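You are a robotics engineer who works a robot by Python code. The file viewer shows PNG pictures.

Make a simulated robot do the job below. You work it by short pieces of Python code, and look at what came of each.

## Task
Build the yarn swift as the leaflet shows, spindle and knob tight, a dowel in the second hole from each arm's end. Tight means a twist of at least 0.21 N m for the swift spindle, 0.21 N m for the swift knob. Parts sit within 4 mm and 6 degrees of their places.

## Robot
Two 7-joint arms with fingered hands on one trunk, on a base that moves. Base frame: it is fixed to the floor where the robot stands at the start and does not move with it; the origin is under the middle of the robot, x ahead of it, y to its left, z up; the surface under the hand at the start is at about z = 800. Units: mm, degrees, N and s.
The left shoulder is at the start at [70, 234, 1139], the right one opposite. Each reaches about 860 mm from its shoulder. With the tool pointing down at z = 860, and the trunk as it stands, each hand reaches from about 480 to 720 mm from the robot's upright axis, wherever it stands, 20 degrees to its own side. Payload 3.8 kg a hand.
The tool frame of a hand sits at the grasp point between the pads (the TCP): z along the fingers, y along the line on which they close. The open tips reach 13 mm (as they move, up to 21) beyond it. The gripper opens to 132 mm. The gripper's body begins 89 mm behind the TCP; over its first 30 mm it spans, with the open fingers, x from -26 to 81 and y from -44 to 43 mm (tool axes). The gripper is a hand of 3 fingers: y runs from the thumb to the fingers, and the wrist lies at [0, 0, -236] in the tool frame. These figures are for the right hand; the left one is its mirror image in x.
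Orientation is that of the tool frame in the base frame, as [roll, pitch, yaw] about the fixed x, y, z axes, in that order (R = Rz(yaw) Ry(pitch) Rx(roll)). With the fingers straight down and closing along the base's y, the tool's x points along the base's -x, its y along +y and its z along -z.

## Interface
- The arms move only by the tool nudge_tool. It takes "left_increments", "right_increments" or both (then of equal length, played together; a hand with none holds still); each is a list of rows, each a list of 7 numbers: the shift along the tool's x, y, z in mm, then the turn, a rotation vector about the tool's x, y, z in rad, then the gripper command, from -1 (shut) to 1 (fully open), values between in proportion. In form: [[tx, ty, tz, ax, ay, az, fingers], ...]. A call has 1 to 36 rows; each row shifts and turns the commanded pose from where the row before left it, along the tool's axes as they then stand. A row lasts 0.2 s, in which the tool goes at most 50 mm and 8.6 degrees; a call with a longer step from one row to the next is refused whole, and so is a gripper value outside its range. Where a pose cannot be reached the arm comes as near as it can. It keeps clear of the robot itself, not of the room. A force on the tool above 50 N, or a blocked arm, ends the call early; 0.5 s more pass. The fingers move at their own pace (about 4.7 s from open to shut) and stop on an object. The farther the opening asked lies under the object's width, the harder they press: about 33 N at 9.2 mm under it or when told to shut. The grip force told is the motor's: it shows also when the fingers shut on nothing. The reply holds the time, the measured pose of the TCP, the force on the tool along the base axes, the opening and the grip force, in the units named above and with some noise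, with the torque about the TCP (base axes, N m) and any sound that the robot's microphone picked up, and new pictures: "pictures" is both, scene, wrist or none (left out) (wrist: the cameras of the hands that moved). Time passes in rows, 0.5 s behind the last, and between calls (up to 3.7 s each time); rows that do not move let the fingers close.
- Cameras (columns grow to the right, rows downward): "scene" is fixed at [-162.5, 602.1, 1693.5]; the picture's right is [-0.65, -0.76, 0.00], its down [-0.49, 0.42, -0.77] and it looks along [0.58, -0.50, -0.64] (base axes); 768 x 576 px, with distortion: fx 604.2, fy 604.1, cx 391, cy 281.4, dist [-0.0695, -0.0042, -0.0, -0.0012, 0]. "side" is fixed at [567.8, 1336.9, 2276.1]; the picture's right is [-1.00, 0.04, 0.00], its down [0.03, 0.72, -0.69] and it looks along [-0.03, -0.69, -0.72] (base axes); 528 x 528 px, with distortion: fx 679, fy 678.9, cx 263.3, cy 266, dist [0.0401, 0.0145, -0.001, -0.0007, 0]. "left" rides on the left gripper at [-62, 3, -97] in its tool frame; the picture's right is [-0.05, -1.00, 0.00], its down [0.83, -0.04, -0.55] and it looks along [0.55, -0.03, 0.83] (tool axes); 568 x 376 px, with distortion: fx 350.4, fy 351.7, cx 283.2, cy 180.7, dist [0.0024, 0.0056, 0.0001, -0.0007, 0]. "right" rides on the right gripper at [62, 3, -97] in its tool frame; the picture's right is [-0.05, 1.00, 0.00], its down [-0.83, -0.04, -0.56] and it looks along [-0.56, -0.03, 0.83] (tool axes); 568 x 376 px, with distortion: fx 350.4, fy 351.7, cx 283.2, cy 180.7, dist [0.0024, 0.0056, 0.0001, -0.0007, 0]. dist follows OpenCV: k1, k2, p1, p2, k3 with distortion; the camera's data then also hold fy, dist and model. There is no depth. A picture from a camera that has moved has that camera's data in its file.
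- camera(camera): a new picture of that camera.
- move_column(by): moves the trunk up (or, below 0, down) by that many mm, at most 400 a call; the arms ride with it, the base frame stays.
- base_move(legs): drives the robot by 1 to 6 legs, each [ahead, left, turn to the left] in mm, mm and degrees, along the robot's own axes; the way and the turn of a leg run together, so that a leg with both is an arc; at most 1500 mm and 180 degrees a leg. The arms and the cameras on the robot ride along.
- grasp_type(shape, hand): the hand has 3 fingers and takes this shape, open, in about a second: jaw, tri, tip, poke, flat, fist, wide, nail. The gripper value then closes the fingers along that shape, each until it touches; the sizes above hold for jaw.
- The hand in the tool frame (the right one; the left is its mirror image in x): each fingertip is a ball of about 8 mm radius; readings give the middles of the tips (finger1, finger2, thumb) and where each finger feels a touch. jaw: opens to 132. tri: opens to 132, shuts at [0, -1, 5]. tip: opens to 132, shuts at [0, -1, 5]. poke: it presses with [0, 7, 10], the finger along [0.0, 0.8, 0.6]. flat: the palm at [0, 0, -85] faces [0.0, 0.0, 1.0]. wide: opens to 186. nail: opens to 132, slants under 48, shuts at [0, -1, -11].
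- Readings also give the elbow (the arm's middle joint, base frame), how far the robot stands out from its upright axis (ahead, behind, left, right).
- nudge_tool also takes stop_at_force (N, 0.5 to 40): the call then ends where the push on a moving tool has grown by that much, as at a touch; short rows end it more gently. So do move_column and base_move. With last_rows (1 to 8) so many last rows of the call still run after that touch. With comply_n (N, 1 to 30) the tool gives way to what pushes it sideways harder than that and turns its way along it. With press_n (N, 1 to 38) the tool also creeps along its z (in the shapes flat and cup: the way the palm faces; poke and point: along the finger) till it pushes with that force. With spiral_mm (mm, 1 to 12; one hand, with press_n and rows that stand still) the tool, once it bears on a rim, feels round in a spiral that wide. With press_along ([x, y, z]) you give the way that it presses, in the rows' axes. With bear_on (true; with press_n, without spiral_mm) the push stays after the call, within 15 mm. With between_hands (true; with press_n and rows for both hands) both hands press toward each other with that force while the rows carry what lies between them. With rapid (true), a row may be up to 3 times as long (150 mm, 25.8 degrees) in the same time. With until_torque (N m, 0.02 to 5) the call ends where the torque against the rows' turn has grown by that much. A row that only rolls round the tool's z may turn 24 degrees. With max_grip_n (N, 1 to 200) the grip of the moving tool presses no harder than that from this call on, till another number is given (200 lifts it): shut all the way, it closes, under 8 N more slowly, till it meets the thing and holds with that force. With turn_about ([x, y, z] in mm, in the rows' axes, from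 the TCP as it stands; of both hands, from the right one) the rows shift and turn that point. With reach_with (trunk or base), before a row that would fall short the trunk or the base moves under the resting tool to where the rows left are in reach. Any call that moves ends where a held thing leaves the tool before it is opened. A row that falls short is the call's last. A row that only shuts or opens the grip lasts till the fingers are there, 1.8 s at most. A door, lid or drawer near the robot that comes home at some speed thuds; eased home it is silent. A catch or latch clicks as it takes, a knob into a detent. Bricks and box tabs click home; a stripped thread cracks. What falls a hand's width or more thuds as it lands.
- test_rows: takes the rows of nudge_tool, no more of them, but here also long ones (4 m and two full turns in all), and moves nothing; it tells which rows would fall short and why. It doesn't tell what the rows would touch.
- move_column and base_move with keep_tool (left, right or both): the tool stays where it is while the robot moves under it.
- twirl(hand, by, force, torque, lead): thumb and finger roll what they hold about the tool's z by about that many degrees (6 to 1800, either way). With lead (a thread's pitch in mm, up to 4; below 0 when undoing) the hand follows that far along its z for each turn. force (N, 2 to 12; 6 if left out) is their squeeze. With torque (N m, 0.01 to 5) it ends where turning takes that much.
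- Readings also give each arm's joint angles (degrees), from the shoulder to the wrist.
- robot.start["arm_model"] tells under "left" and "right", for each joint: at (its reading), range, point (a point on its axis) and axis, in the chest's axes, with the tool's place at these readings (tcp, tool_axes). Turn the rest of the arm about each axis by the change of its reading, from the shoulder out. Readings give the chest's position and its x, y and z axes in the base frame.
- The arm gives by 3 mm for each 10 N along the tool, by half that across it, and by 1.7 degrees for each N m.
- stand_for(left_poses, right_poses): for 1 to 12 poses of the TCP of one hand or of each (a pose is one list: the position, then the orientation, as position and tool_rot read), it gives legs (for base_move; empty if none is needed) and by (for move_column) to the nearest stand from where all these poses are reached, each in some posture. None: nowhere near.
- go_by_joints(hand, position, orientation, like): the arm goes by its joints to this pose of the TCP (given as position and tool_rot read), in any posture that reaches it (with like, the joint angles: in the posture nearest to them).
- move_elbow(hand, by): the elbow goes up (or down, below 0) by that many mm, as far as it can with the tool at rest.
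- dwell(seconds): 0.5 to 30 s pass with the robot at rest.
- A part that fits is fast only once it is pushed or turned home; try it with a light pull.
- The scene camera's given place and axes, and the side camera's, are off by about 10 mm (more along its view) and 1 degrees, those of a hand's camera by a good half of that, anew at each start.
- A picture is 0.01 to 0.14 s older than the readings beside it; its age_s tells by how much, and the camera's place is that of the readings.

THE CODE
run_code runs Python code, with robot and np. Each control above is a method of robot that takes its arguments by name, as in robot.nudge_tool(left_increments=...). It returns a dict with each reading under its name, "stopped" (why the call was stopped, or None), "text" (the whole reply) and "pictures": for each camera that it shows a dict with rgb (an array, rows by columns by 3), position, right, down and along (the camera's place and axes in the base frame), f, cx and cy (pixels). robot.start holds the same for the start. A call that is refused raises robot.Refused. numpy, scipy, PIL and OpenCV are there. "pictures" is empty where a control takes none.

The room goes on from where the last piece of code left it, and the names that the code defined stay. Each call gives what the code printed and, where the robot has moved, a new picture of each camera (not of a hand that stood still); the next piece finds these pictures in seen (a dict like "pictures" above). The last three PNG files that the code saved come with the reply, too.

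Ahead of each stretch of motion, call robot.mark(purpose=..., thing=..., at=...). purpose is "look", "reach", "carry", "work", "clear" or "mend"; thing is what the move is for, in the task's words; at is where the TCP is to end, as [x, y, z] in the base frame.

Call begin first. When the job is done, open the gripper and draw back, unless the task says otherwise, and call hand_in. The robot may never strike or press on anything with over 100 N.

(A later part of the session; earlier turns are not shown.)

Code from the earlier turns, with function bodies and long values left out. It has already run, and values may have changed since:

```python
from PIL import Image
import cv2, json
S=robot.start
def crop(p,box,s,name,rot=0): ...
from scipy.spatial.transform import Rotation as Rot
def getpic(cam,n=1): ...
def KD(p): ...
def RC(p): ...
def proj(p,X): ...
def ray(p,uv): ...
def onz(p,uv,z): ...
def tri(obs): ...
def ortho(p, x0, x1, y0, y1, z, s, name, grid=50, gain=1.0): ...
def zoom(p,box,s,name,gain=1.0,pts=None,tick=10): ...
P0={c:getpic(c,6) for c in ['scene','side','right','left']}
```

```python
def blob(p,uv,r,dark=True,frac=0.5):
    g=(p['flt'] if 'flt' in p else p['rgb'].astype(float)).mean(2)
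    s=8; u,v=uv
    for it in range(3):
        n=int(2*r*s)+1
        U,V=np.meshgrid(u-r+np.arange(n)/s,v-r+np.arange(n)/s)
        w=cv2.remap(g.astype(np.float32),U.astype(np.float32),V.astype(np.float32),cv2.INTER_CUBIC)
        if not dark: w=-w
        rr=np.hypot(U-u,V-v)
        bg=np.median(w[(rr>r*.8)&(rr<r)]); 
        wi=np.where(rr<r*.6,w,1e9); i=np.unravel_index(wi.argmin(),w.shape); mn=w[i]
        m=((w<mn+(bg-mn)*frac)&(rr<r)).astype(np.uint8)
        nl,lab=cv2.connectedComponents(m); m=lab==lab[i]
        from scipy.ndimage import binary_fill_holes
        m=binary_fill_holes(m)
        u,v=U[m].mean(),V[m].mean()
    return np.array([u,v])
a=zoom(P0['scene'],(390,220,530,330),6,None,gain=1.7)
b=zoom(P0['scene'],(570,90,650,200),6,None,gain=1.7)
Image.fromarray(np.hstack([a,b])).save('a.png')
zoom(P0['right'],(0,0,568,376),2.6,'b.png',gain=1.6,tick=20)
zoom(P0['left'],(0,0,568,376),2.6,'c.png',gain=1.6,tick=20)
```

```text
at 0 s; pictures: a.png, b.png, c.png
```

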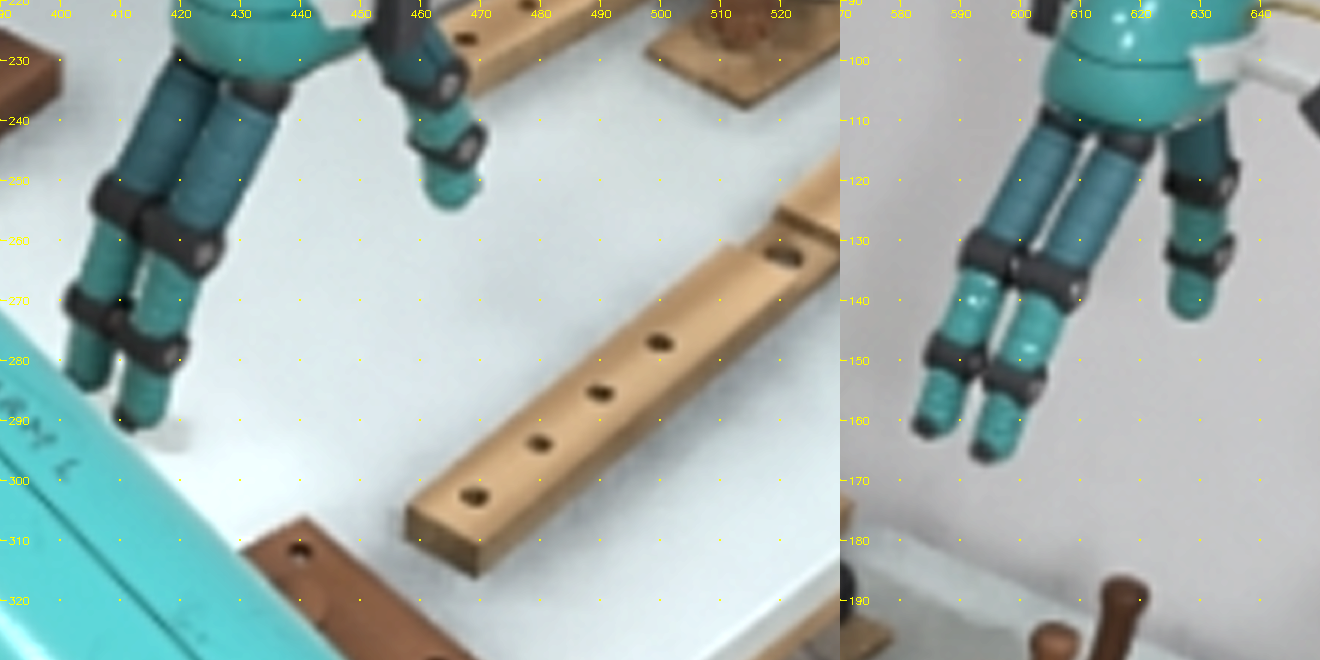

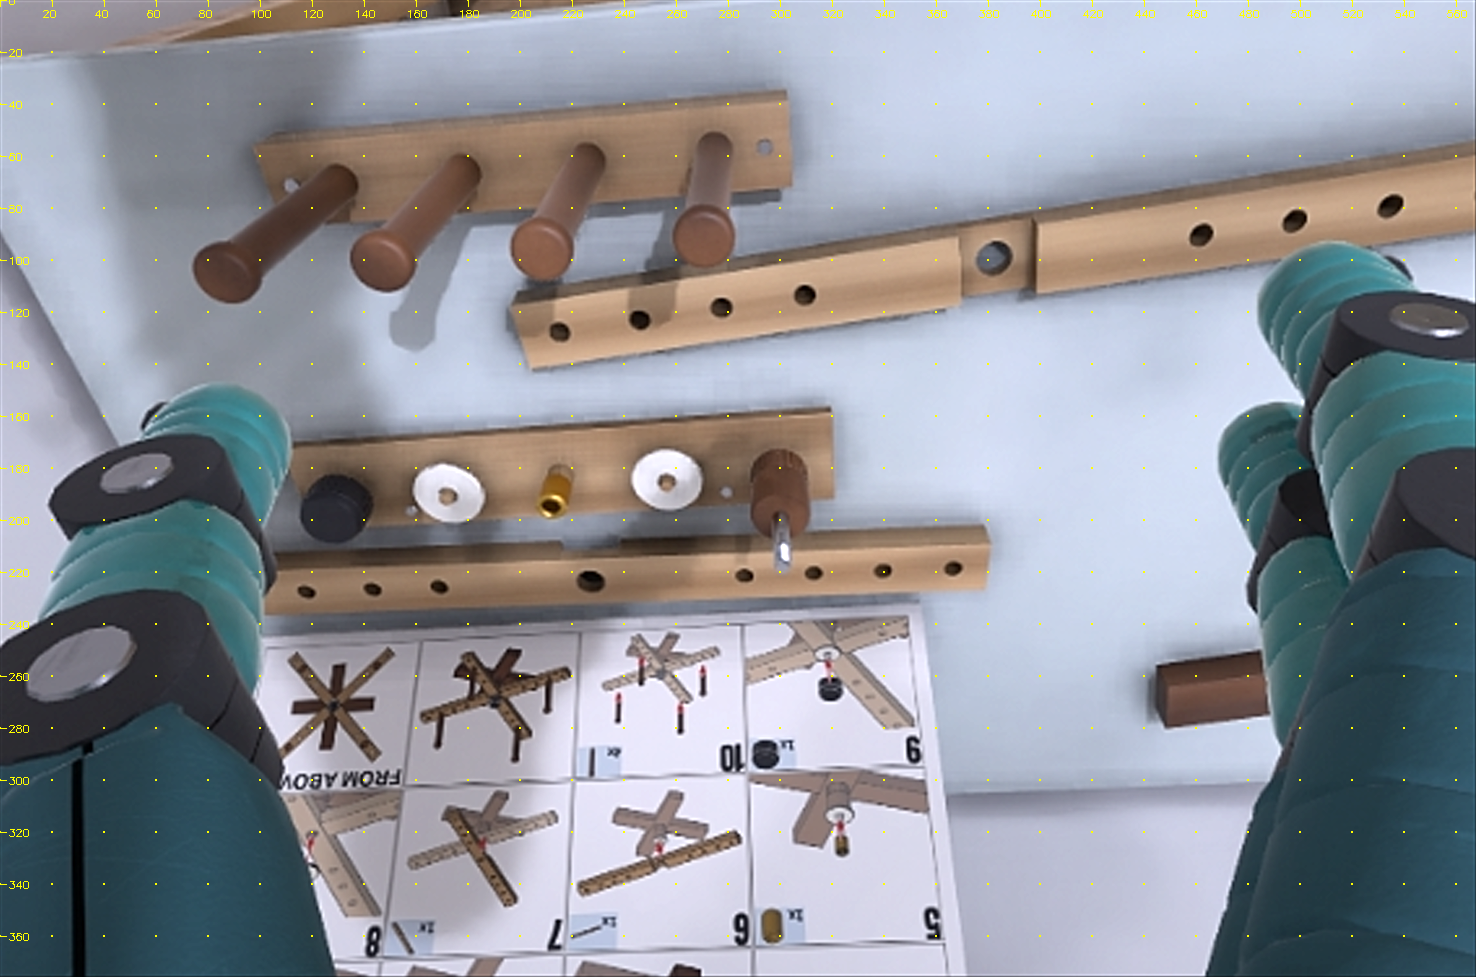

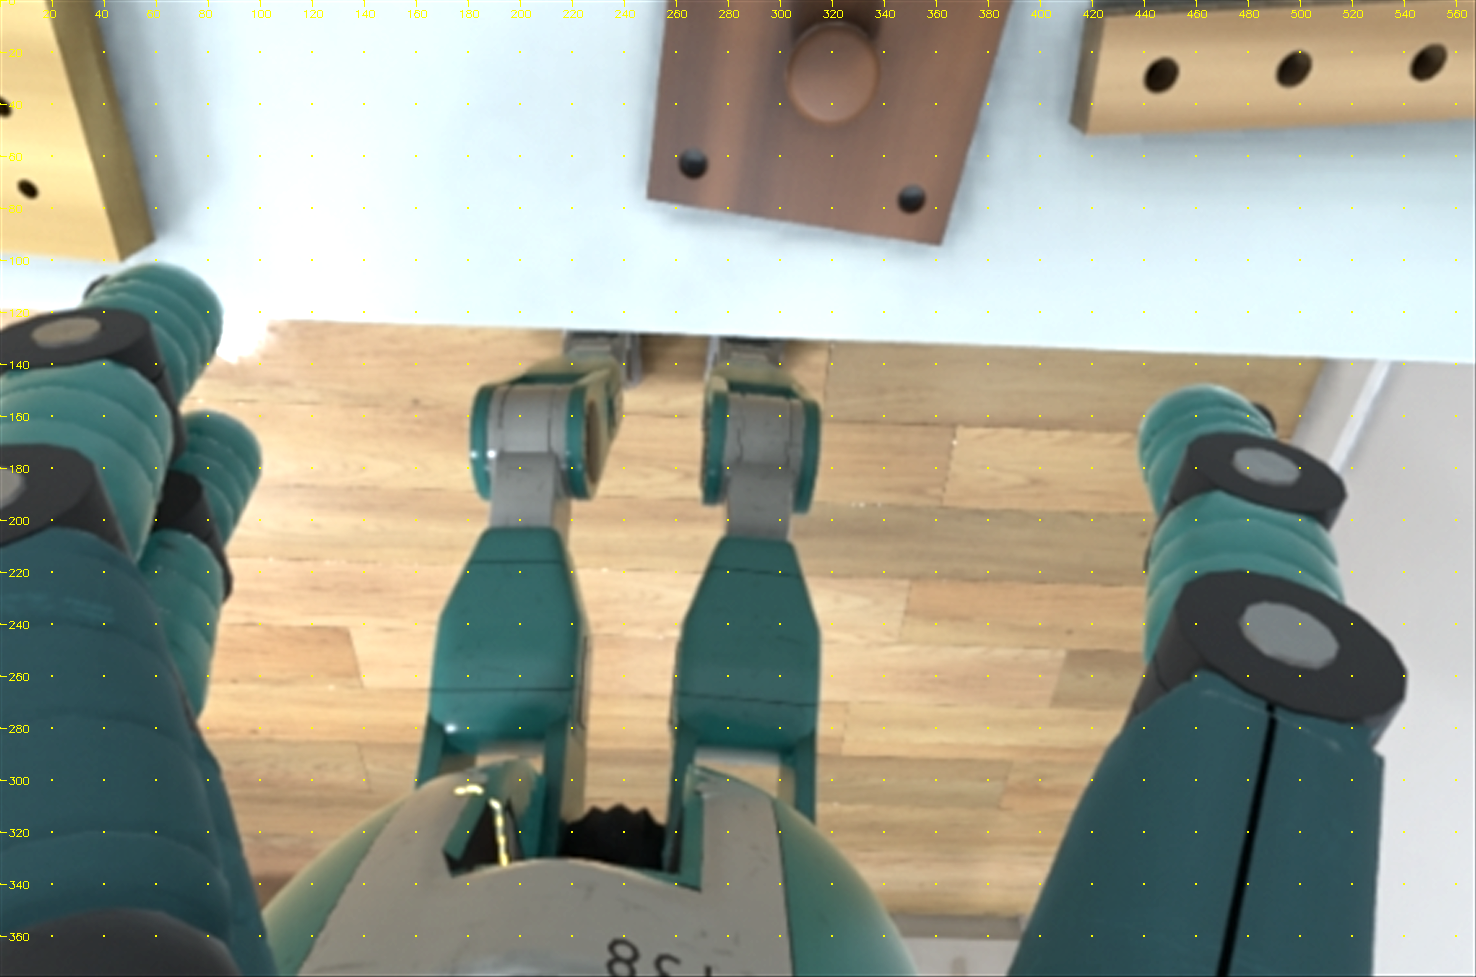

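```python
for i in range(3):
    r=robot.camera(camera='right'); p=r['pictures']['right']; print(p['position'],p['along'],list(r.keys()))
from scipy.optimize import least_squares
for c in P0: P0[c]['cam']=c
OBS=[]  # (pic,name,uv,sigma)
def add(p,name,uv,r=None,sig=0.3,dark=True):
    uv2=blob(p,uv,r,dark) if r else np.array(uv,float)
    if np.linalg.norm(uv2-uv)>max(2,(r or 0)*.6): print('moved',name,p['cam'],uv,uv2)
    OBS.append((p,name,uv2,sig))
sc,sd,rt,lf=P0['scene'],P0['side'],P0['right'],P0['left']
# lower arm holes L1..L8 from +y end ; upper arm U1..U8
for n,uv in zip(range(1,9),[(469,302.7),(480,294),(490,285.5),(500,277),(541,243.5),(549,236.6),(557,230),(564.7,223.5)]): add(sc,f'L{n}',uv,3.5)
for n,uv in zip(range(1,9),[(273.4,234.4),(271.5,225.7),(269.7,217.4),(267.8,209),(260.4,174.4),(258.8,167),(257.3,160),(255.8,153)]): add(sd,f'L{n}',uv,3)
for n,uv in zip(range(2,9),[(534.6,79),(497.7,84.6),(462,90),(309.6,113.5),(277.5,118),(246,123),(215.4,127.6)]): add(rt,f'L{n}',uv,8)
for n,uv in zip(range(1,4),[(446.5,29),(497.5,26.5),(549,24)]): add(lf,f'L{n}',uv,13)
for n,uv in zip([1,2,3,4,5,6,7,8],[(467.5,226.5),(478,220.7),(488,215.2),(497.8,209.7),(539,187),(547.5,182.4),(556,177.8),(564,173.5)]): add(sc,f'U{n}',uv,3)
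for n,uv in zip([1,2,3,4,'c',5,6,7,8],[(209.3,190.3),(209.6,182.6),(209.9,175.2),(210.1,167.8),(210.6,152),(211,137),(211.3,130.3),(211.5,124.1),(211.8,117.8)]): add(sd,f'U{n}',uv,3 if n!='c' else 4)
for n,uv in zip([1,2,3,4,'c',5,6,7],[(366.5,218.6),(339.6,219.5),(313,220.3),(286.3,221.2),(227.2,223.3),(169,225.6),(143.3,226.6),(117.8,227.5)]): add(rt,f'U{n}',uv,6 if n!='c' else 7.5)
for n,a,b in [('B00',(253.5,358.2),(267,393.3)),('B05',(301.2,358.4),(304.3,436.4)),('B50',(254,321.1),(322.1,361.7)),('B55',(299.5,321.4),(361.1,400.3)),('B54',(290.3,321.3),(352.8,392.2))]:
    add(sd,n,a,3); add(sc,n,b,4)
add(lf,'B55',(10.7,72.6),8)
add(sd,'Fh',(238,421.6),4); add(sc,'Fh',(165.6,434.3),None,0.5)
add(sd,'C1',(264.6,250.6),None,.5); add(sc,'C1',(440,312),None,.5)
add(sd,'C2',(289,251.8),None,.5); add(lf,'C2',(350.5,76.5),None,.7)
add(sd,'C3',(288,269.8),None,.5); add(lf,'C3',(266.6,62.8),None,.7)
add(sd,'W2',(229.8,139.9),None,.4); add(sc,'W2',(553.8,198.8),None,.4); add(rt,'W2',(172.6,189.6),None,.4)
add(sc,'W1',(527.5,215.2),None,.5); add(rt,'W1',(256.4,184.4),None,.4)
for n,a,b in [(1,(581.3,212.7),(270.7,91)),(2,(594,204.1),(208.3,96)),(3,(605.8,196),(147,100.5)),(4,(617.6,188.3),(87.3,105))]:
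    add(sc,f'D{n}',a,None,.7); add(rt,f'D{n}',b,None,.8)
add(sd,'D4',(277.6,113),None,.7)
def Rof(rpy): return Rot.from_euler('xyz',rpy,degrees=True).as_matrix()
def tipsW(r,h): return np.array(r[h+'_position'])+np.array(r[h+'_fingertips'])@Rof(r[h+'_tool_rot']).T
for h in ['left','right']:
    for c in ['scene','side',h]: print(h,c,proj(P0[c],tipsW(S,h)).round(1).tolist())
KNOWN=[] # (pic,X,uv,sigma)
CORR={c:np.zeros(6) for c in P0}
def cor(p,x=None):
    x=CORR[p['cam']] if x is None else x
    R=RC(p); q=dict(p); q['position']=p['position']+x[:3]@R
    R2=Rot.from_rotvec(np.radians(x[3:])).as_matrix()@R
    q['right'],q['down'],q['along']=R2; return q
LM={}
EXTRA=[]
def bundle(verbose=True):
    cams=['scene','side','right','left']
    cnt={}
    for o in OBS: cnt.setdefault(o[1],[]).append(o)
    names=[n for n in cnt if len(cnt[n])>1]
    X0=[tri([(cor(o[0]),o[2]) for o in cnt[n]])[0] for n in names]
    pics={}
    for o in OBS:
        if o[1] in names: pics.setdefault(id(o[0]),[]).append(o)
    def f(x,lab=None):
        C={c:x[6*i:6*i+6] for i,c in enumerate(cams)}; L=dict(zip(names,x[24:].reshape(-1,3))); res=[]
        for os in pics.values():
            p=os[0][0]; q=cor(p,C[p['cam']])
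            e=(proj(q,[L[o[1]] for o in os])-np.array([o[2] for o in os]))
            if lab is not None: lab+= [(p['cam'],o[1],ee.round(1)) for o,ee in zip(os,e) if np.abs(ee).max()>2.2*o[3]]
            res.append((e/np.array([o[3] for o in os])[:,None]).ravel())
        for p,X,uv,sg in KNOWN:
            e=proj(cor(p,C[p['cam']]),X)[0]-uv; res.append(e/sg)
            if lab is not None and np.abs(e).max()>2*sg: lab.append((p['cam'],'known',e.round(1)))
        for c in cams: res.append(C[c]/(np.array([7,7,12,.7,.7,.7]) if c in('scene','side') else np.array([4,4,6,.4,.4,.4])))
        for g in EXTRA: res.append(np.atleast_1d(g(L)))
        return np.concatenate(res)
    s=least_squares(f,np.r_[np.concatenate([CORR[c] for c in cams]),np.ravel(X0)],loss='soft_l1',f_scale=2)
    cov=np.linalg.inv(s.jac.T@s.jac); sdv=np.sqrt(np.diag(cov))
    for i,c in enumerate(cams):
        CORR[c]=s.x[6*i:6*i+6]; print(c,CORR[c].round(2),sdv[6*i:6*i+6].round(2))
    LM.update(dict(zip(names,s.x[24:].reshape(-1,3))))
    lab=[]; r=f(s.x,lab); print('rms',np.sqrt((r**2).mean()).round(2),lab)
    if verbose:
        for n,e in zip(names,sdv[24:].reshape(-1,3)): print(n,LM[n].round(1),e.round(1))
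def level(ns,sg=0.15):
    def g(L):
        z=np.array([L[n][2] for n in ns if n in L]); return (z-z.mean())/sg
    return g
EXTRA+= [level([f'L{i}' for i in range(1,9)]+[f'U{i}' for i in range(1,9)]+['Uc']),level(['B00','B05','B50','B55','B54']),level(['D1','D2','D3','D4']),level(['W1','W2']),level(['C1','C2','C3'])]
np.set_printoptions(suppress=True,linewidth=160)
bundle()
```

```text
[ 314.4 -501.6 1215.6] [ 0.5546 -0.03   -0.8316] ['stopped', 'text', 'taken', 'pictures']
[ 314.4 -501.6 1215.6] [ 0.5546 -0.03   -0.8316] ['stopped', 'text', 'taken', 'pictures']
[ 314.4 -501.6 1215.6] [ 0.5546 -0.03   -0.8316] ['stopped', 'text', 'taken', 'pictures']
left scene [[412.7, 273.3], [422.0, 279.8], [474.6, 243.7]]
left side [[286.5, 237.6], [295.5, 237.3], [287.4, 200.8]]
left left [[44.8, 119.4], [67.7, 185.1], [503.3, 176.4]]
right scene [[609.5, 157.4], [599.4, 152.8], [643.3, 133.3]]
right side [[305.9, 106.6], [298.1, 106.7], [298.0, 79.9]]
right right [[513.3, 121.2], [493.5, 185.2], [59.3, 178.0]]
scene [ 0.69  1.55 -0.18 -0.45 -0.83 -0.59] [4.74 4.1  6.25 0.13 0.21 0.18]
side [ 3.22  3.49 -2.    0.02 -0.34  0.75] [5.95 5.72 9.87 0.15 0.17 0.23]
right [ 1.63 -1.61  1.43  0.5   0.85 -0.01] [3.53 3.49 3.8  0.23 0.27 0.18]
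left [ 3.   -0.44 -8.76 -0.09 -0.25  0.31] [3.18 3.21 3.68 0.38 0.29 0.23]
rms 0.32 []
L1 [ 457.5 -186.   812.5] [3.3 3.1 4.1]
L2 [ 461.5 -225.7  812.5] [3.3 3.2 4.1]
L3 [ 465.7 -265.4  812.5] [3.3 3.3 4.1]
L4 [ 470.  -305.1  812.5] [3.4 3.4 4.1]
L5 [ 488.5 -483.6  812.4] [3.6 3.8 4.1]
L6 [ 492.6 -523.2  812.4] [3.7 4.  4.1]
L7 [ 496.8 -562.8  812.4] [3.7 4.2 4.1]
L8 [ 500.9 -602.4  812.5] [3.8 4.4 4.1]
U1 [ 660.2 -402.2  812.5] [3.8 3.9 4.1]
U2 [ 660.1 -442.1  812.5] [3.8 4.  4.1]
U3 [ 659.9 -481.8  812.4] [3.9 4.2 4.1]
U4 [ 659.8 -521.7  812.4] [4.  4.3 4.1]
U5 [ 659.5 -700.9  812.4] [4.3 5.1 4.1]
U6 [ 659.1 -740.7  812.5] [4.3 5.3 4.1]
U7 [ 659.  -780.3  812.5] [4.4 5.6 4.1]
U8 [ 658.1 -819.7  812.4] [4.5 5.8 4.1]
Uc [ 659.5 -611.2  812.4] [4.1 4.7 4.1]
B00 [532.1 287.2 817.9] [3.5 3.8 4.1]
B05 [407.3 291.5 818. ] [3.3 3.7 4.1]
B50 [527.6 162.4 818. ] [3.3 3.5 4.1]
B55 [402.8 166.8 818. ] [3.2 3.4 4.1]
B54 [428.  165.9 818. ] [3.2 3.4 4.1]
Fh [574.7 472.  814.2] [3.7 4.4 4.6]
C1 [ 486.9 -125.8  802.1] [3.5 3.5 4.3]
C2 [ 412.5 -118.5  802.1] [3.3 3.1 4.3]
C3 [419.8 -44.  802.1] [3.2 3.1 4.3]
W2 [ 591.8 -678.4  814.1] [4.1 4.9 4.3]
W1 [ 589.2 -559.3  814. ] [4.  4.3 4.3]
D1 [ 418.7 -520.8  921.9] [3.6 3.8 4. ]
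D2 [ 420.1 -575.3  921.9] [3.7 4.1 4. ]
D3 [ 421.2 -629.6  921.9] [3.8 4.5 4. ]
D4 [ 422.2 -683.6  921.9] [3.9 4.8 4. ]
at 0 s; pictures: none, as the robot has not moved
```

```python
SC,SD,RT=cor(sc),cor(sd),cor(rt)
print('footA corners side',onz(SD,[(163.6,220.7),(175.7,218.8),(186,279.5)],814).round(1))
print('footA corners right',onz(RT,[(448,264),(448.5,279.5),(485,260),(488,276)],814).round(1))
print('footB corners side',onz(SD,[(228.8,377.3),(244.3,376.9),(231.2,471.8),(248,471.3)],814).round(1))
print('footB corners scene',onz(SC,[(223.7,390.3),(235,403),(91.5,470),(102,485)],814).round(1))
print('table back',onz(RT,[(370,305),(480,301)],795).round(1))
print('table front',onz(cor(lf),[(120,124),(540,138)],795).round(1))
print('leaflet corner',onz(RT,[(353,232)],795).round(1), tri([(SC,(424,112)),(SD,(144,125))]))
print('leaflet1 corners',onz(SC,[(115,440.5),(302,324)],795).round(1),tri([(SC,(248,198)),(SD,(151,253))]),tri([(SC,(35,291)),(SD,(136,393))]))
print('blue top',tri([(SC,(177,423.5)),(SD,(264.3,397))]),tri([(SC,(208,462)),(SD,(304.5,395.5))]))
print('pin',tri([(SC,(285.7,330.3)),(SD,(232.8,312))]))
print('lidknob',tri([(cor(lf),(320.5,28.5)),(SD,(276.4,254))]))
print('stud top',tri([(RT,(301.3,216.5)),(SC,(517.6,198)),(SD,(231,152.8))]))
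print('spindle shoulder',tri([(RT,(300.3,198.5)),(SC,(516,209.5)),(SD,(231,163))]))
print('bush top',tri([(RT,(212.2,194.3)),(SC,(542,201)),(SD,(230,145.3))]))
print('knob top',tri([(RT,(128,197.8)),(SC,(567,186.5)),(SD,(229.3,126.5))]))
Lp=[[575,422,808,180,0,-90],[575,-200,808,180,0,180]]
Rp=[[767,-170,808,180,0,-81],[622,-250,808,180,0,-90],[589,-500,840,180,0,-90],[592,-738,830,180,0,-90],[660,-660,806,180,0,-90],[419,-521,890,180,0,-90],[422,-684,890,180,0,-90],[742,-80,980,180,0,-60],[479,-394,806,180,0,-84]]
print(robot.stand_for(left_poses=Lp,right_poses=Rp)['text'])
for p in Rp: print(p,robot.stand_for(right_poses=[p])['text'].replace('\n','; '))
print(robot.stand_for(right_poses=[[860,-170,808,180,0,-81]])['text'])
print(robot.stand_for(right_poses=[[860,-170,980,180,0,-81]])['text'])
```

```text
footA corners side [[ 801.8 -254.7  814. ]
 [ 764.2 -262.8  814. ]
 [ 720.9   -0.7  814. ]]
footA corners right [[ 762.5 -263.6  814. ]
 [ 800.6 -255.3  814. ]
 [ 755.9 -206.5  814. ]
 [ 794.6 -191.8  814. ]]
footB corners side [[597.1 342.7 814. ]
 [557.3 342.6 814. ]
 [591.8 601.9 814. ]
 [553.2 601.9 814. ]]
footB corners scene [[595.3 342.9 814. ]
 [554.7 342.6 814. ]
 [589.8 601.8 814. ]
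 [550.2 599.4 814. ]]
table back [[ 889.5 -376.2  795. ]
 [ 886.3 -173.9  795. ]]
table front [[ 350.7   96.8  795. ]
 [ 360.6 -319.6  795. ]]
leaflet corner [[ 702.5 -417.4  795. ]] (array([ 848.7090355 , -418.69857479, 1058.19628831]), [array([ 0.3, -0.5]), array([-0. ,  0.5])])
leaflet1 corners [[638.4 545.2 795. ]
 [662.5 116.8 795. ]] (array([ 786.17210849,  130.550309  , 1058.73052777]), [array([-0.2,  0.3]), array([-0. , -0.3])]) (array([ 784.85626793,  543.73928127, 1055.65979465]), [array([ 0.6, -1.2]), array([0.3, 1. ])])
blue top (array([511.11981116, 460.10049155, 899.50138781]), [array([ 0.3, -0.6]), array([0.2, 0.4])]) (array([415.38934144, 457.20661733, 896.81229609]), [array([ 0.3, -0.8]), array([0.3, 0.5])])
pin (array([583.10707669, 197.56375967, 892.90468826]), [array([ 1.1, -2.5]), array([0.6, 1.9])])
lidknob (array([454.14516008, -84.34297755, 828.51231966]), [array([0. , 0.6]), array([-0.1,  0. ])])
stud top (array([ 586.45827865, -499.03368902,  891.63330262]), [array([0.1, 1. ]), array([0.4, 0.3]), array([-0. ,  0.1])])
spindle shoulder (array([ 587.56877801, -499.06426285,  853.71064635]), [array([0.2, 0.5]), array([-0.3,  1.4]), array([-0.1, -1. ])])
bush top (array([ 590.05504494, -618.52726805,  833.17426371]), [array([-0.3,  0.6]), array([ 0.1, -0.2]), array([0.2, 0.4])])
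knob top (array([ 592.25419531, -736.86887856,  830.10006247]), [array([-0.4,  0.7]), array([0., 0.]), array([0.2, 0.2])])
legs: [[225.0, 0.0, 0.0]]
by: 0.0
[767, -170, 808, 180, 0, -81] legs: [[225.0, 75.0, 0.0]]; by: 0.0
[622, -250, 808, 180, 0, -90] legs: [[75.0, 0.0, 0.0]]; by: 0.0
[589, -500, 840, 180, 0, -90] legs: [[75.0, -75.0, 0.0]]; by: 0.0
[592, -738, 830, 180, 0, -90] legs: [[225.0, -150.0, 0.0]]; by: 0.0
[660, -660, 806, 180, 0, -90] legs: [[225.0, -150.0, 0.0]]; by: 0.0
[419, -521, 890, 180, 0, -90] legs: []; by: 0.0
[422, -684, 890, 180, 0, -90] legs: [[75.0, -75.0, 0.0]]; by: 0.0
[742, -80, 980, 180, 0, -60] legs: [[225.0, 75.0, 0.0]]; by: 0.0
[479, -394, 806, 180, 0, -84] legs: []; by: 0.0
legs: [[300.0, 0.0, 0.0], [0.0, 0.0, 15.0]]
by: 0.0
legs: [[300.0, 0.0, 0.0], [0.0, 0.0, 15.0]]
by: 0.0
at 0 s; pictures: scene, side
```

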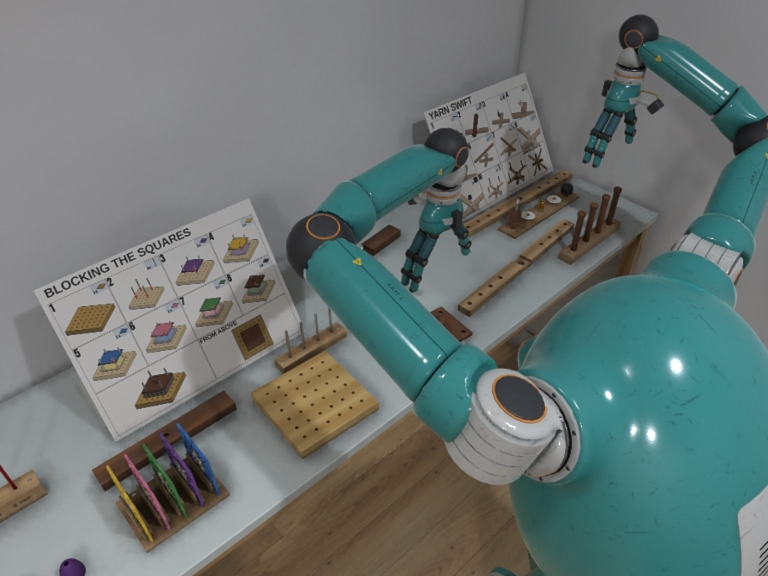

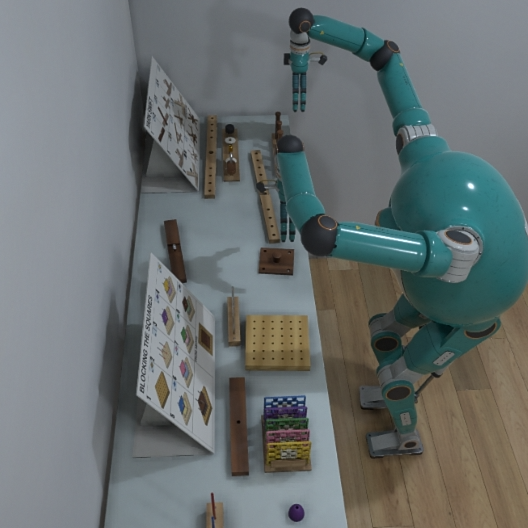

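```python
AM=S['arm_model']
def fk(h,q,full=False):
    m=AM[h]; R=np.eye(3); t=np.zeros(3); pts=[]
    for i in range(7):
        p=np.array(m['point'][i]); pts.append(R@p+t)
        a=np.array(m['axis'][i]); a=a/np.linalg.norm(a)
        Ri=Rot.from_rotvec(a*np.radians(q[i]-m['at'][i])).as_matrix()
        t=R@(p-Ri@p)+t; R=R@Ri
    T=np.array(m['tool_axes']).T
    return (R@np.array(m['tcp'])+t,R@T,pts) if full else (R@np.array(m['tcp'])+t,R@T)
def ik(h,pos,R,q0,cp,ca):
    ca=np.array(ca); pc=ca@(np.array(pos)-cp); Rc=ca@R
    rg=np.array(AM[h]['range']); mid=rg.mean(1); half=(rg[:,1]-rg[:,0])/2
    def f(q):
        p,Rq=fk(h,q)
        return np.r_[p-pc,300*Rot.from_matrix(Rq@Rc.T).as_rotvec(),0.004*(q-q0),1.5*((q-mid)/half)**6]
    s=least_squares(f,np.clip(q0,rg[:,0]+.1,rg[:,1]-.1),bounds=(rg[:,0],rg[:,1]))
    el=fk(h,s.x,True)[2][3]
    return s.x,np.linalg.norm(s.fun[:6]),ca.T@el+cp
def D(psi,tilt=0,roll=0):
    # tool down with yaw psi; tilt>0 leans the fingers toward tool +x
    return Rof([180,0,psi])@Rot.from_euler('yx',[tilt,roll],degrees=True).as_matrix()
cp=np.array(S['chest position'])+[180,-90,0]; ca=S['chest axes']
q=np.array(S['right_joint angles'])
for p,R in [([700,-300,1000],D(250)),([767,-170,808],D(279)),([622,-250,808],D(270)),([589,-500,840],D(270)),([622,-200,860],D(270)),([622,-200,860],D(315)),([592,-738,830],D(270)),([592,-738,830],D(225)),([660,-660,806],D(270)),([479,-394,806],D(276)),([419,-521,890],D(270)),([419,-521,1000],D(270)),([422,-684,890],D(270)),([742,-80,980],D(300)),([502,-80,980],D(300)),([502,-320,980],D(300))]:
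    q,e,el=ik('right',p,R,q,cp,ca); print(p,q.round(),round(e,1),el.round())
q=np.array(S['left_joint angles'])
for p,R in [([600,100,1000],D(230)),([575,422,808],D(270)),([575,422,950],D(270)),([575,-200,808],D(180)),([622,-90,808],D(270,30)),([622,-90,808],D(270,45))]:
    q,e,el=ik('left',p,R,q,cp,ca); print(p,q.round(),round(e,1),el.round())
```

```text
[700, -300, 1000] [-57. 147.  90.  89. -71.  86.  67.] 19.0 [ 457. -514. 1237.]
[767, -170, 808] [-66. 147.  77. 103. -82.  51.  47.] 159.6 [ 462. -524. 1201.]
[622, -250, 808] [-66. 147.  74. 113. -87.  57.  66.] 45.1 [ 462. -525. 1199.]
[589, -500, 840] [-37. 127.  32. 108. -71.  53.  29.] 0.0 [ 363. -593. 1249.]
[622, -200, 860] [-66. 147.  84. 115. -84.  64.  70.] 61.9 [ 462. -523. 1204.]
[622, -200, 860] [-66. 147.  84. 115. -84.  64.  25.] 61.9 [ 462. -523. 1204.]
[592, -738, 830] [-52. 131.  16.  63. -28.  54. -32.] 0.0 [ 383. -591. 1222.]
[592, -738, 830] [-51. 132.  14.  63. -26.  53.  12.] 0.0 [ 386. -589. 1223.]
[660, -660, 806] [-61. 141.  28.  61. -30.  52. -20.] 0.0 [ 430. -558. 1205.]
[479, -394, 806] [-41. 129.  34. 137. -98.  48.  63.] 0.0 [ 375. -587. 1246.]
[419, -521, 890] [-39.  81.  56. 138. -89.  88.  31.] 0.0 [ 149. -650. 1138.]
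[419, -521, 1000] [-45.  84.  83. 134. -71. 101.  31.] 0.0 [ 157. -649. 1170.]
[422, -684, 890] [-39.  76.  58. 109. -90.  91.  -2.] 0.0 [ 126. -645. 1123.]
[742, -80, 980] [-57. 147.  90. 105. -73.  64.  33.] 174.9 [ 457. -513. 1239.]
[502, -80, 980] [-46. 147.  90. 131. -66.  66.  58.] 105.7 [ 444. -504. 1277.]
[502, -320, 980] [-31. 128.  66. 133. -65.  76.  37.] 0.0 [ 362. -577. 1277.]
[600, 100, 1000] [127.  77. -91. 119. -69.  83.  26.] 0.0 [ 456.  361. 1262.]
[575, 422, 808] [ 85. 105. -93. 103. -80.  58.  14.] 0.0 [ 319.  454. 1196.]
[575, 422, 950] [ 90. 113. -75. 104. -73.  81.  11.] 0.0 [ 280.  452. 1226.]
[575, -200, 808] [112.  18. -90.  90. -90.  74.   5.] 0.0 [ 570.   87. 1129.]
[622, -90, 808] [ 90.  53. -80. 110. -93.  49.  73.] 0.0 [ 529.  304. 1081.]
[622, -90, 808] [ 78.  58. -73. 109. -85.  37.  56.] 0.0 [ 496.  339. 1045.]
at 0 s; pictures: none, as the robot has not moved
```

```python
for off in ([180,-90,0],[190,-60,0]):
    cp=np.array(S['chest position'])+off; print(off)
    q=np.array([100,70,-70,90,-70,80,60.])
    for p,R in [([700,-300,1000],D(250)),([767,-170,808],D(279)),([622,-250,808],D(270)),([589,-500,840],D(270)),([622,-200,860],D(270)),([592,-738,830],D(270)),([592,-738,830],D(225)),([660,-660,806],D(270)),([479,-394,806],D(276)),([419,-521,890],D(270)),([419,-521,1000],D(270)),([422,-684,890],D(270)),([742,-80,980],D(300)),([502,-80,980],D(300)),([502,-320,980],D(300))]:
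        q,e,el=ik('right',p,R,np.array([90,60,-70,90,-70,70,40.]),cp,ca); print(p,q.round(),round(e,1),el.round())
print(robot.test_rows(right_increments=[[-200,300,150,0,0,-1.5,0.2]])['text'])
```

```text
[180, -90, 0]
[700, -300, 1000] [126.  69. -95.  96. -69.  84.  70.] 0.0 [ 489. -511. 1256.]
[767, -170, 808] [105.  37. -89.  68. -84.  74.  44.] 0.0 [ 570. -382. 1122.]
[622, -250, 808] [ 98.  62. -87. 114. -95.  73.  74.] 0.0 [ 515. -514. 1134.]
[589, -500, 840] [ 81. 100. -76. 115. -86.  68.  35.] 0.0 [ 344. -633. 1185.]
[622, -200, 860] [109.  57. -89. 113. -87.  75.  79.] 0.0 [ 536. -476. 1173.]
[592, -738, 830] [ 70. 101. -78.  72. -67.  66. -15.] 0.0 [ 332. -638. 1175.]
[592, -738, 830] [ 71. 101. -79.  72. -67.  66.  30.] 0.0 [ 332. -638. 1176.]
[660, -660, 806] [ 77.  91. -78.  73. -76.  68.  -2.] 0.0 [ 382. -624. 1146.]
[479, -394, 806] [  30.   84.  -23.  141. -106.   86.   56.] 0.0 [ 317. -644. 1071.]
[419, -521, 890] [ 83. 135. -85. 143. -82.  61.  26.] 0.0 [ 171. -609. 1268.]
[419, -521, 1000] [109. 139. -79. 138. -67.  90.  23.] 0.0 [ 135. -614. 1226.]
[422, -684, 890] [ 75. 135. -90. 112. -67.  57. -12.] 0.0 [ 176. -606. 1277.]
[742, -80, 980] [128.  31. -94.  65. -66.  84.  27.] 0.0 [ 559. -316. 1237.]
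[502, -80, 980] [129.  42. -82. 121. -70.  79.  74.] 0.0 [ 546. -372. 1265.]
[502, -320, 980] [ 98.  89. -57. 141. -71.  91.  47.] 0.0 [ 406. -603. 1201.]
[190, -60, 0]
[700, -300, 1000] [125.  74. -95.  99. -70.  85.  68.] 0.0 [ 481. -503. 1253.]
[767, -170, 808] [104.  43. -89.  75. -85.  74.  45.] 0.0 [ 573. -383. 1125.]
[622, -250, 808] [ 96.  68. -86. 117. -96.  73.  72.] 0.0 [ 505. -510. 1136.]
[589, -500, 840] [ 78. 104. -76. 114. -84.  66.  29.] 0.0 [ 335. -606. 1194.]
[622, -200, 860] [107.  62. -88. 117. -88.  75.  77.] 0.0 [ 529. -474. 1173.]
[592, -738, 830] [ 68. 100. -78.  65. -65.  67. -22.] 0.0 [ 343. -609. 1170.]
[592, -738, 830] [ 70. 101. -79.  65. -64.  67.  23.] 0.0 [ 344. -608. 1171.]
[660, -660, 806] [ 75.  91. -77.  68. -73.  68.  -7.] 0.0 [ 387. -596. 1146.]
[479, -394, 806] [  16.   89.  -12.  141. -104.   81.   51.] 0.0 [ 294. -623. 1097.]
[419, -521, 890] [ 84. 139. -89. 139. -81.  60.  18.] 0.0 [ 162. -572. 1271.]
[419, -521, 1000] [111. 143. -83. 135. -69.  92.  16.] 0.0 [ 126. -579. 1217.]
[422, -684, 890] [ 72. 135. -91. 107. -62.  56. -19.] 0.0 [ 190. -575. 1281.]
[742, -80, 980] [127.  38. -94.  73. -67.  83.  29.] 0.0 [ 567. -321. 1242.]
[502, -80, 980] [129.  48. -82. 127. -70.  79.  75.] 0.0 [ 549. -371. 1265.]
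[502, -320, 980] [ 81.  94. -38. 142. -70.  94.  42.] 0.0 [ 383. -592. 1184.]
right hand would fall short: row 1 (row 1: joint 2 at its end (1 is at the shoulder); short by 85.0 mm and 18.0 degrees; another posture of the arm reaches the last pose; with reach_with the robot looks for a place from which the rows are in reach)
right fingertips at the last pose, as now bent (base frame): [[502.0, -211.0, 963.0], [503.0, -188.0, 963.0], [651.0, -210.0, 964.0]]
at 0 s; pictures: scene, side
```

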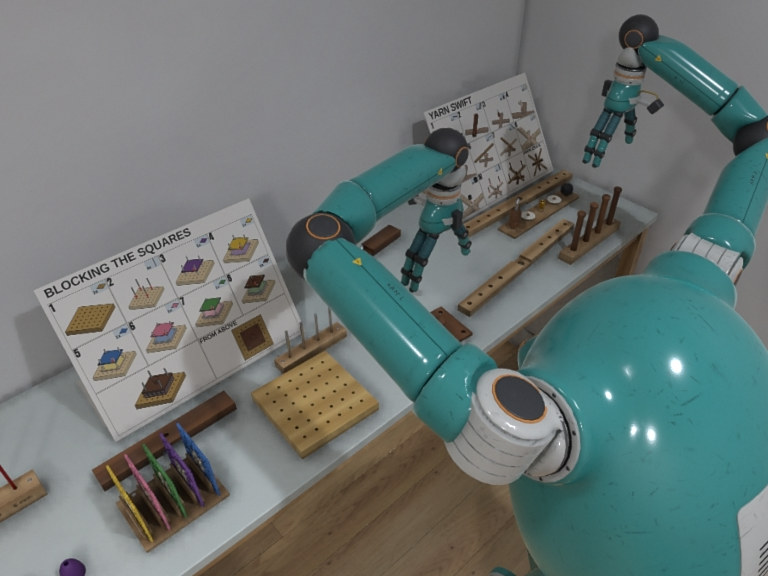

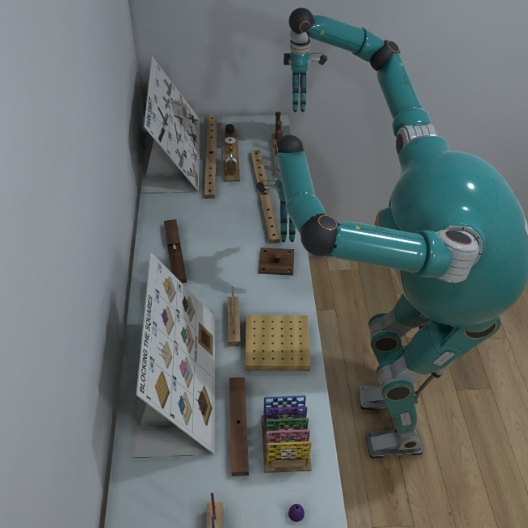

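```python
ST={'r':S}
def show(r,hs=('left','right')):
    ST['r']=r
    print('t',r['t'],'stopped:',r['stopped'])
    for h in hs:
        print(h,r[h+'_position'],r[h+'_tool_rot'],'F',r[h+'_wrist_force'],'T',r[h+'_torque'],'w',r[h+'_width'],'g',r[h+'_grip_force'])
    std={'stopped','text','t','pictures','trunk travel left (down, up)','robot x, y, heading','stands out','chest position','chest axes'}|{h+'_'+k for h in('left','right') for k in ['position','tool_rot','wrist_force','torque','width','grip_force','shape','fingertips','joint angles','elbow']}
    for k in r:
        if k not in std: print('  ',k,':',r[k])
robot.mark(purpose='reach',thing='swift foot with the bolt',at=[545,-575,1119])
r=robot.base_move(legs=[[168,-70,0]])
print(r['text']); ST['r']=r
```

```text
t: 1.9
left_position: [604.1, -121.8, 1005.5]
left_tool_rot: [180.0, 0.0, -179.9]
left_wrist_force: [1.1, 0.3, -0.2]
left_torque: [0.0, 0.07, 0.01]
left_width: 131.8
left_grip_force: 0.1
left_shape: jaw
left_fingertips: [[-12.2, 74.2, 4.8], [12.2, 74.1, 4.6], [0.4, -75.2, 3.8]]
left_joint angles: [122.2, 33.2, -73.7, 91.2, -75.6, 93.0, -4.6]
left_elbow: [552.1, 171.4, 1219.5]
right_position: [545.1, -573.6, 1117.3]
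right_tool_rot: [-180.0, -0.1, -180.0]
right_wrist_force: [-0.2, 0.4, 0.0]
right_torque: [0.02, 0.02, -0.02]
right_width: 131.8
right_grip_force: 0.0
right_shape: jaw
right_fingertips: [[12.5, 73.2, 5.0], [-11.4, 73.5, 4.5], [0.0, -76.2, 3.8]]
right_joint angles: [22.6, 107.8, 25.0, 90.0, -71.6, 114.8, 104.2]
right_elbow: [280.4, -610.8, 1221.3]
trunk travel left (down, up): [-421.0, 60.0]
robot x, y, heading: [165.9, -70.0, 0.1]
stands out: [524.0, 280.0, 314.0, 608.0]
chest position: [193.0, -70.0, 1124.4]
chest axes: [[0.9353, 0.0014, -0.3538], [-0.0014, 1.0, 0.0002], [0.3538, 0.0003, 0.9353]]
at 2 s; pictures: scene, right, left, side
```

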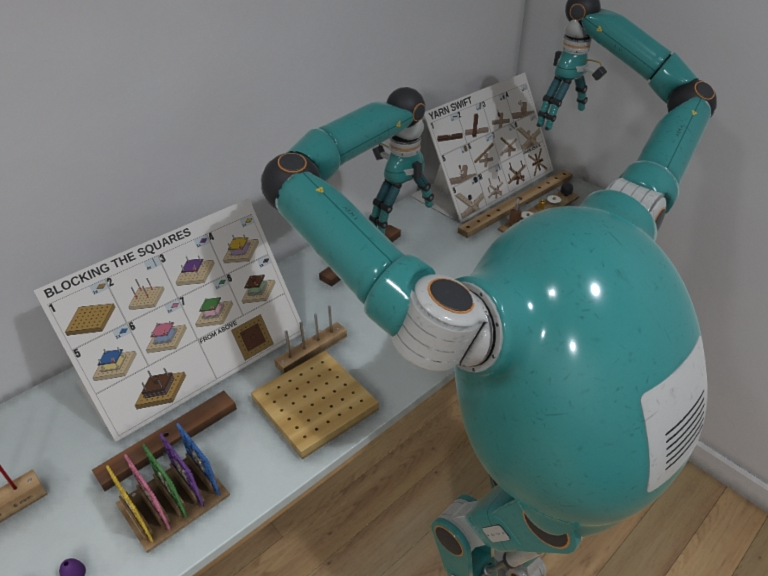

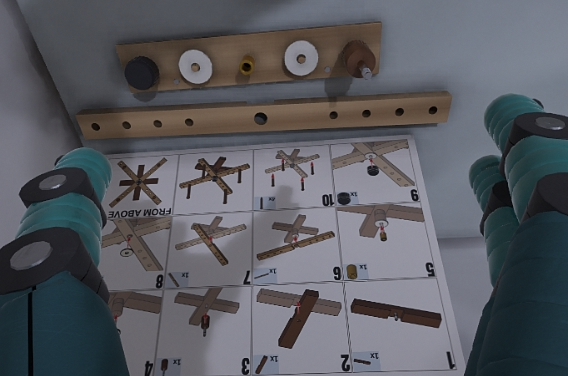

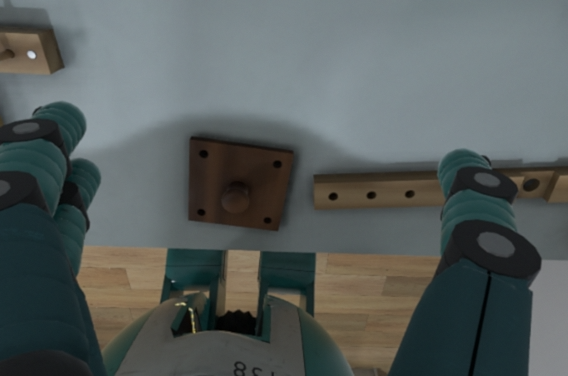

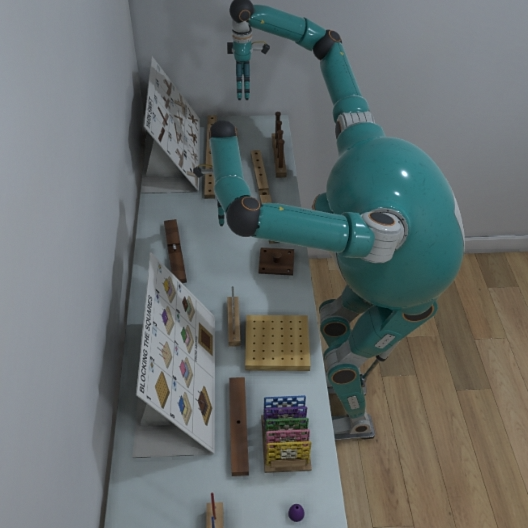

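```python
def pic(c,n=4):
    p=getpic(c,n); p['cam']=c; p['st']=ST['r']; return p
R1=pic('right',6); L1=pic('left',6)
im=zoom(R1,(90,125,470,376),4,None,gain=1.8,tick=0); Image.fromarray(im).rotate(180).save('a.png')
zoom(R1,(70,10,460,140),4,'b.png',gain=1.9,tick=20)
def auto(p,names,rad_mm=4.5,sig=0.5,maxd=8):
    q=cor(p)
    for n in names:
        uv=proj(q,LM[n])[0]; d=(LM[n]-q['position'])@q['along']; r=rad_mm*q['f']/d*2
        uv2=blob(p,uv,max(r,3)); print(n,uv.round(1),(uv2-uv).round(1),end='; ')
        if np.linalg.norm(uv2-uv)<maxd: OBS.append((p,n,uv2,sig))
    print()
auto(R1,[f'U{i}' for i in range(1,9)]); auto(R1,['Uc'],7)
auto(L1,['L1','L2','L3','C1','C2','C3'])
print(R1['position'],R1['along'],L1['position'],L1['along'])
bundle(False)
```

```text
U1 [434.3 110. ] [-1.8 -0.3]; U2 [400.9 111.7] [-1.8 -0.2]; U3 [367.9 113.1] [-1.9 -0.1]; U4 [335.1 114.8] [-1.9 -0. ]; U5 [190.5 121.8] [-1.8 -0. ]; U6 [159.  123.1] [-1.7  0.2]; U7 [127.9 124.5] [-1.8  0.3]; U8 [ 96.8 125.5] [-1.5  0.9]; 
Uc [262.3 118.2] [-1.  -0.9]; 
L1 [330.6 195.8] [2.1 0.3]; L2 [368.7 194.6] [2.2 0.2]; L3 [406.9 193.2] [2.3 0.4]; C1 [275.  163.6] [1.8 0.3]; C2 [265.4 219.4] [1.7 0.6]; C3 [199.2 211.2] [1.5 0.7]; 
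[ 482.5 -571.3 1215.2] [ 0.5541 -0.0288 -0.8319] [ 666.2 -119.8 1103.6] [-0.5548 -0.0307 -0.8314]
scene [-7.42  2.35  0.51 -0.53 -1.28 -0.93] [4.   3.9  4.4  0.12 0.14 0.13]
side [-1.97  4.66 -1.03 -0.05 -0.47  0.24] [5.31 5.43 6.4  0.14 0.15 0.14]
right [ 0.6  -3.71 -0.96  0.37  1.32 -0.42] [3.03 3.61 3.54 0.19 0.15 0.1 ]
left [ 4.44  0.71 -8.73 -0.41 -0.07 -0.13] [3.07 3.09 3.66 0.25 0.23 0.16]
rms 0.4 []
at 2 s; pictures: a.png, b.png
```

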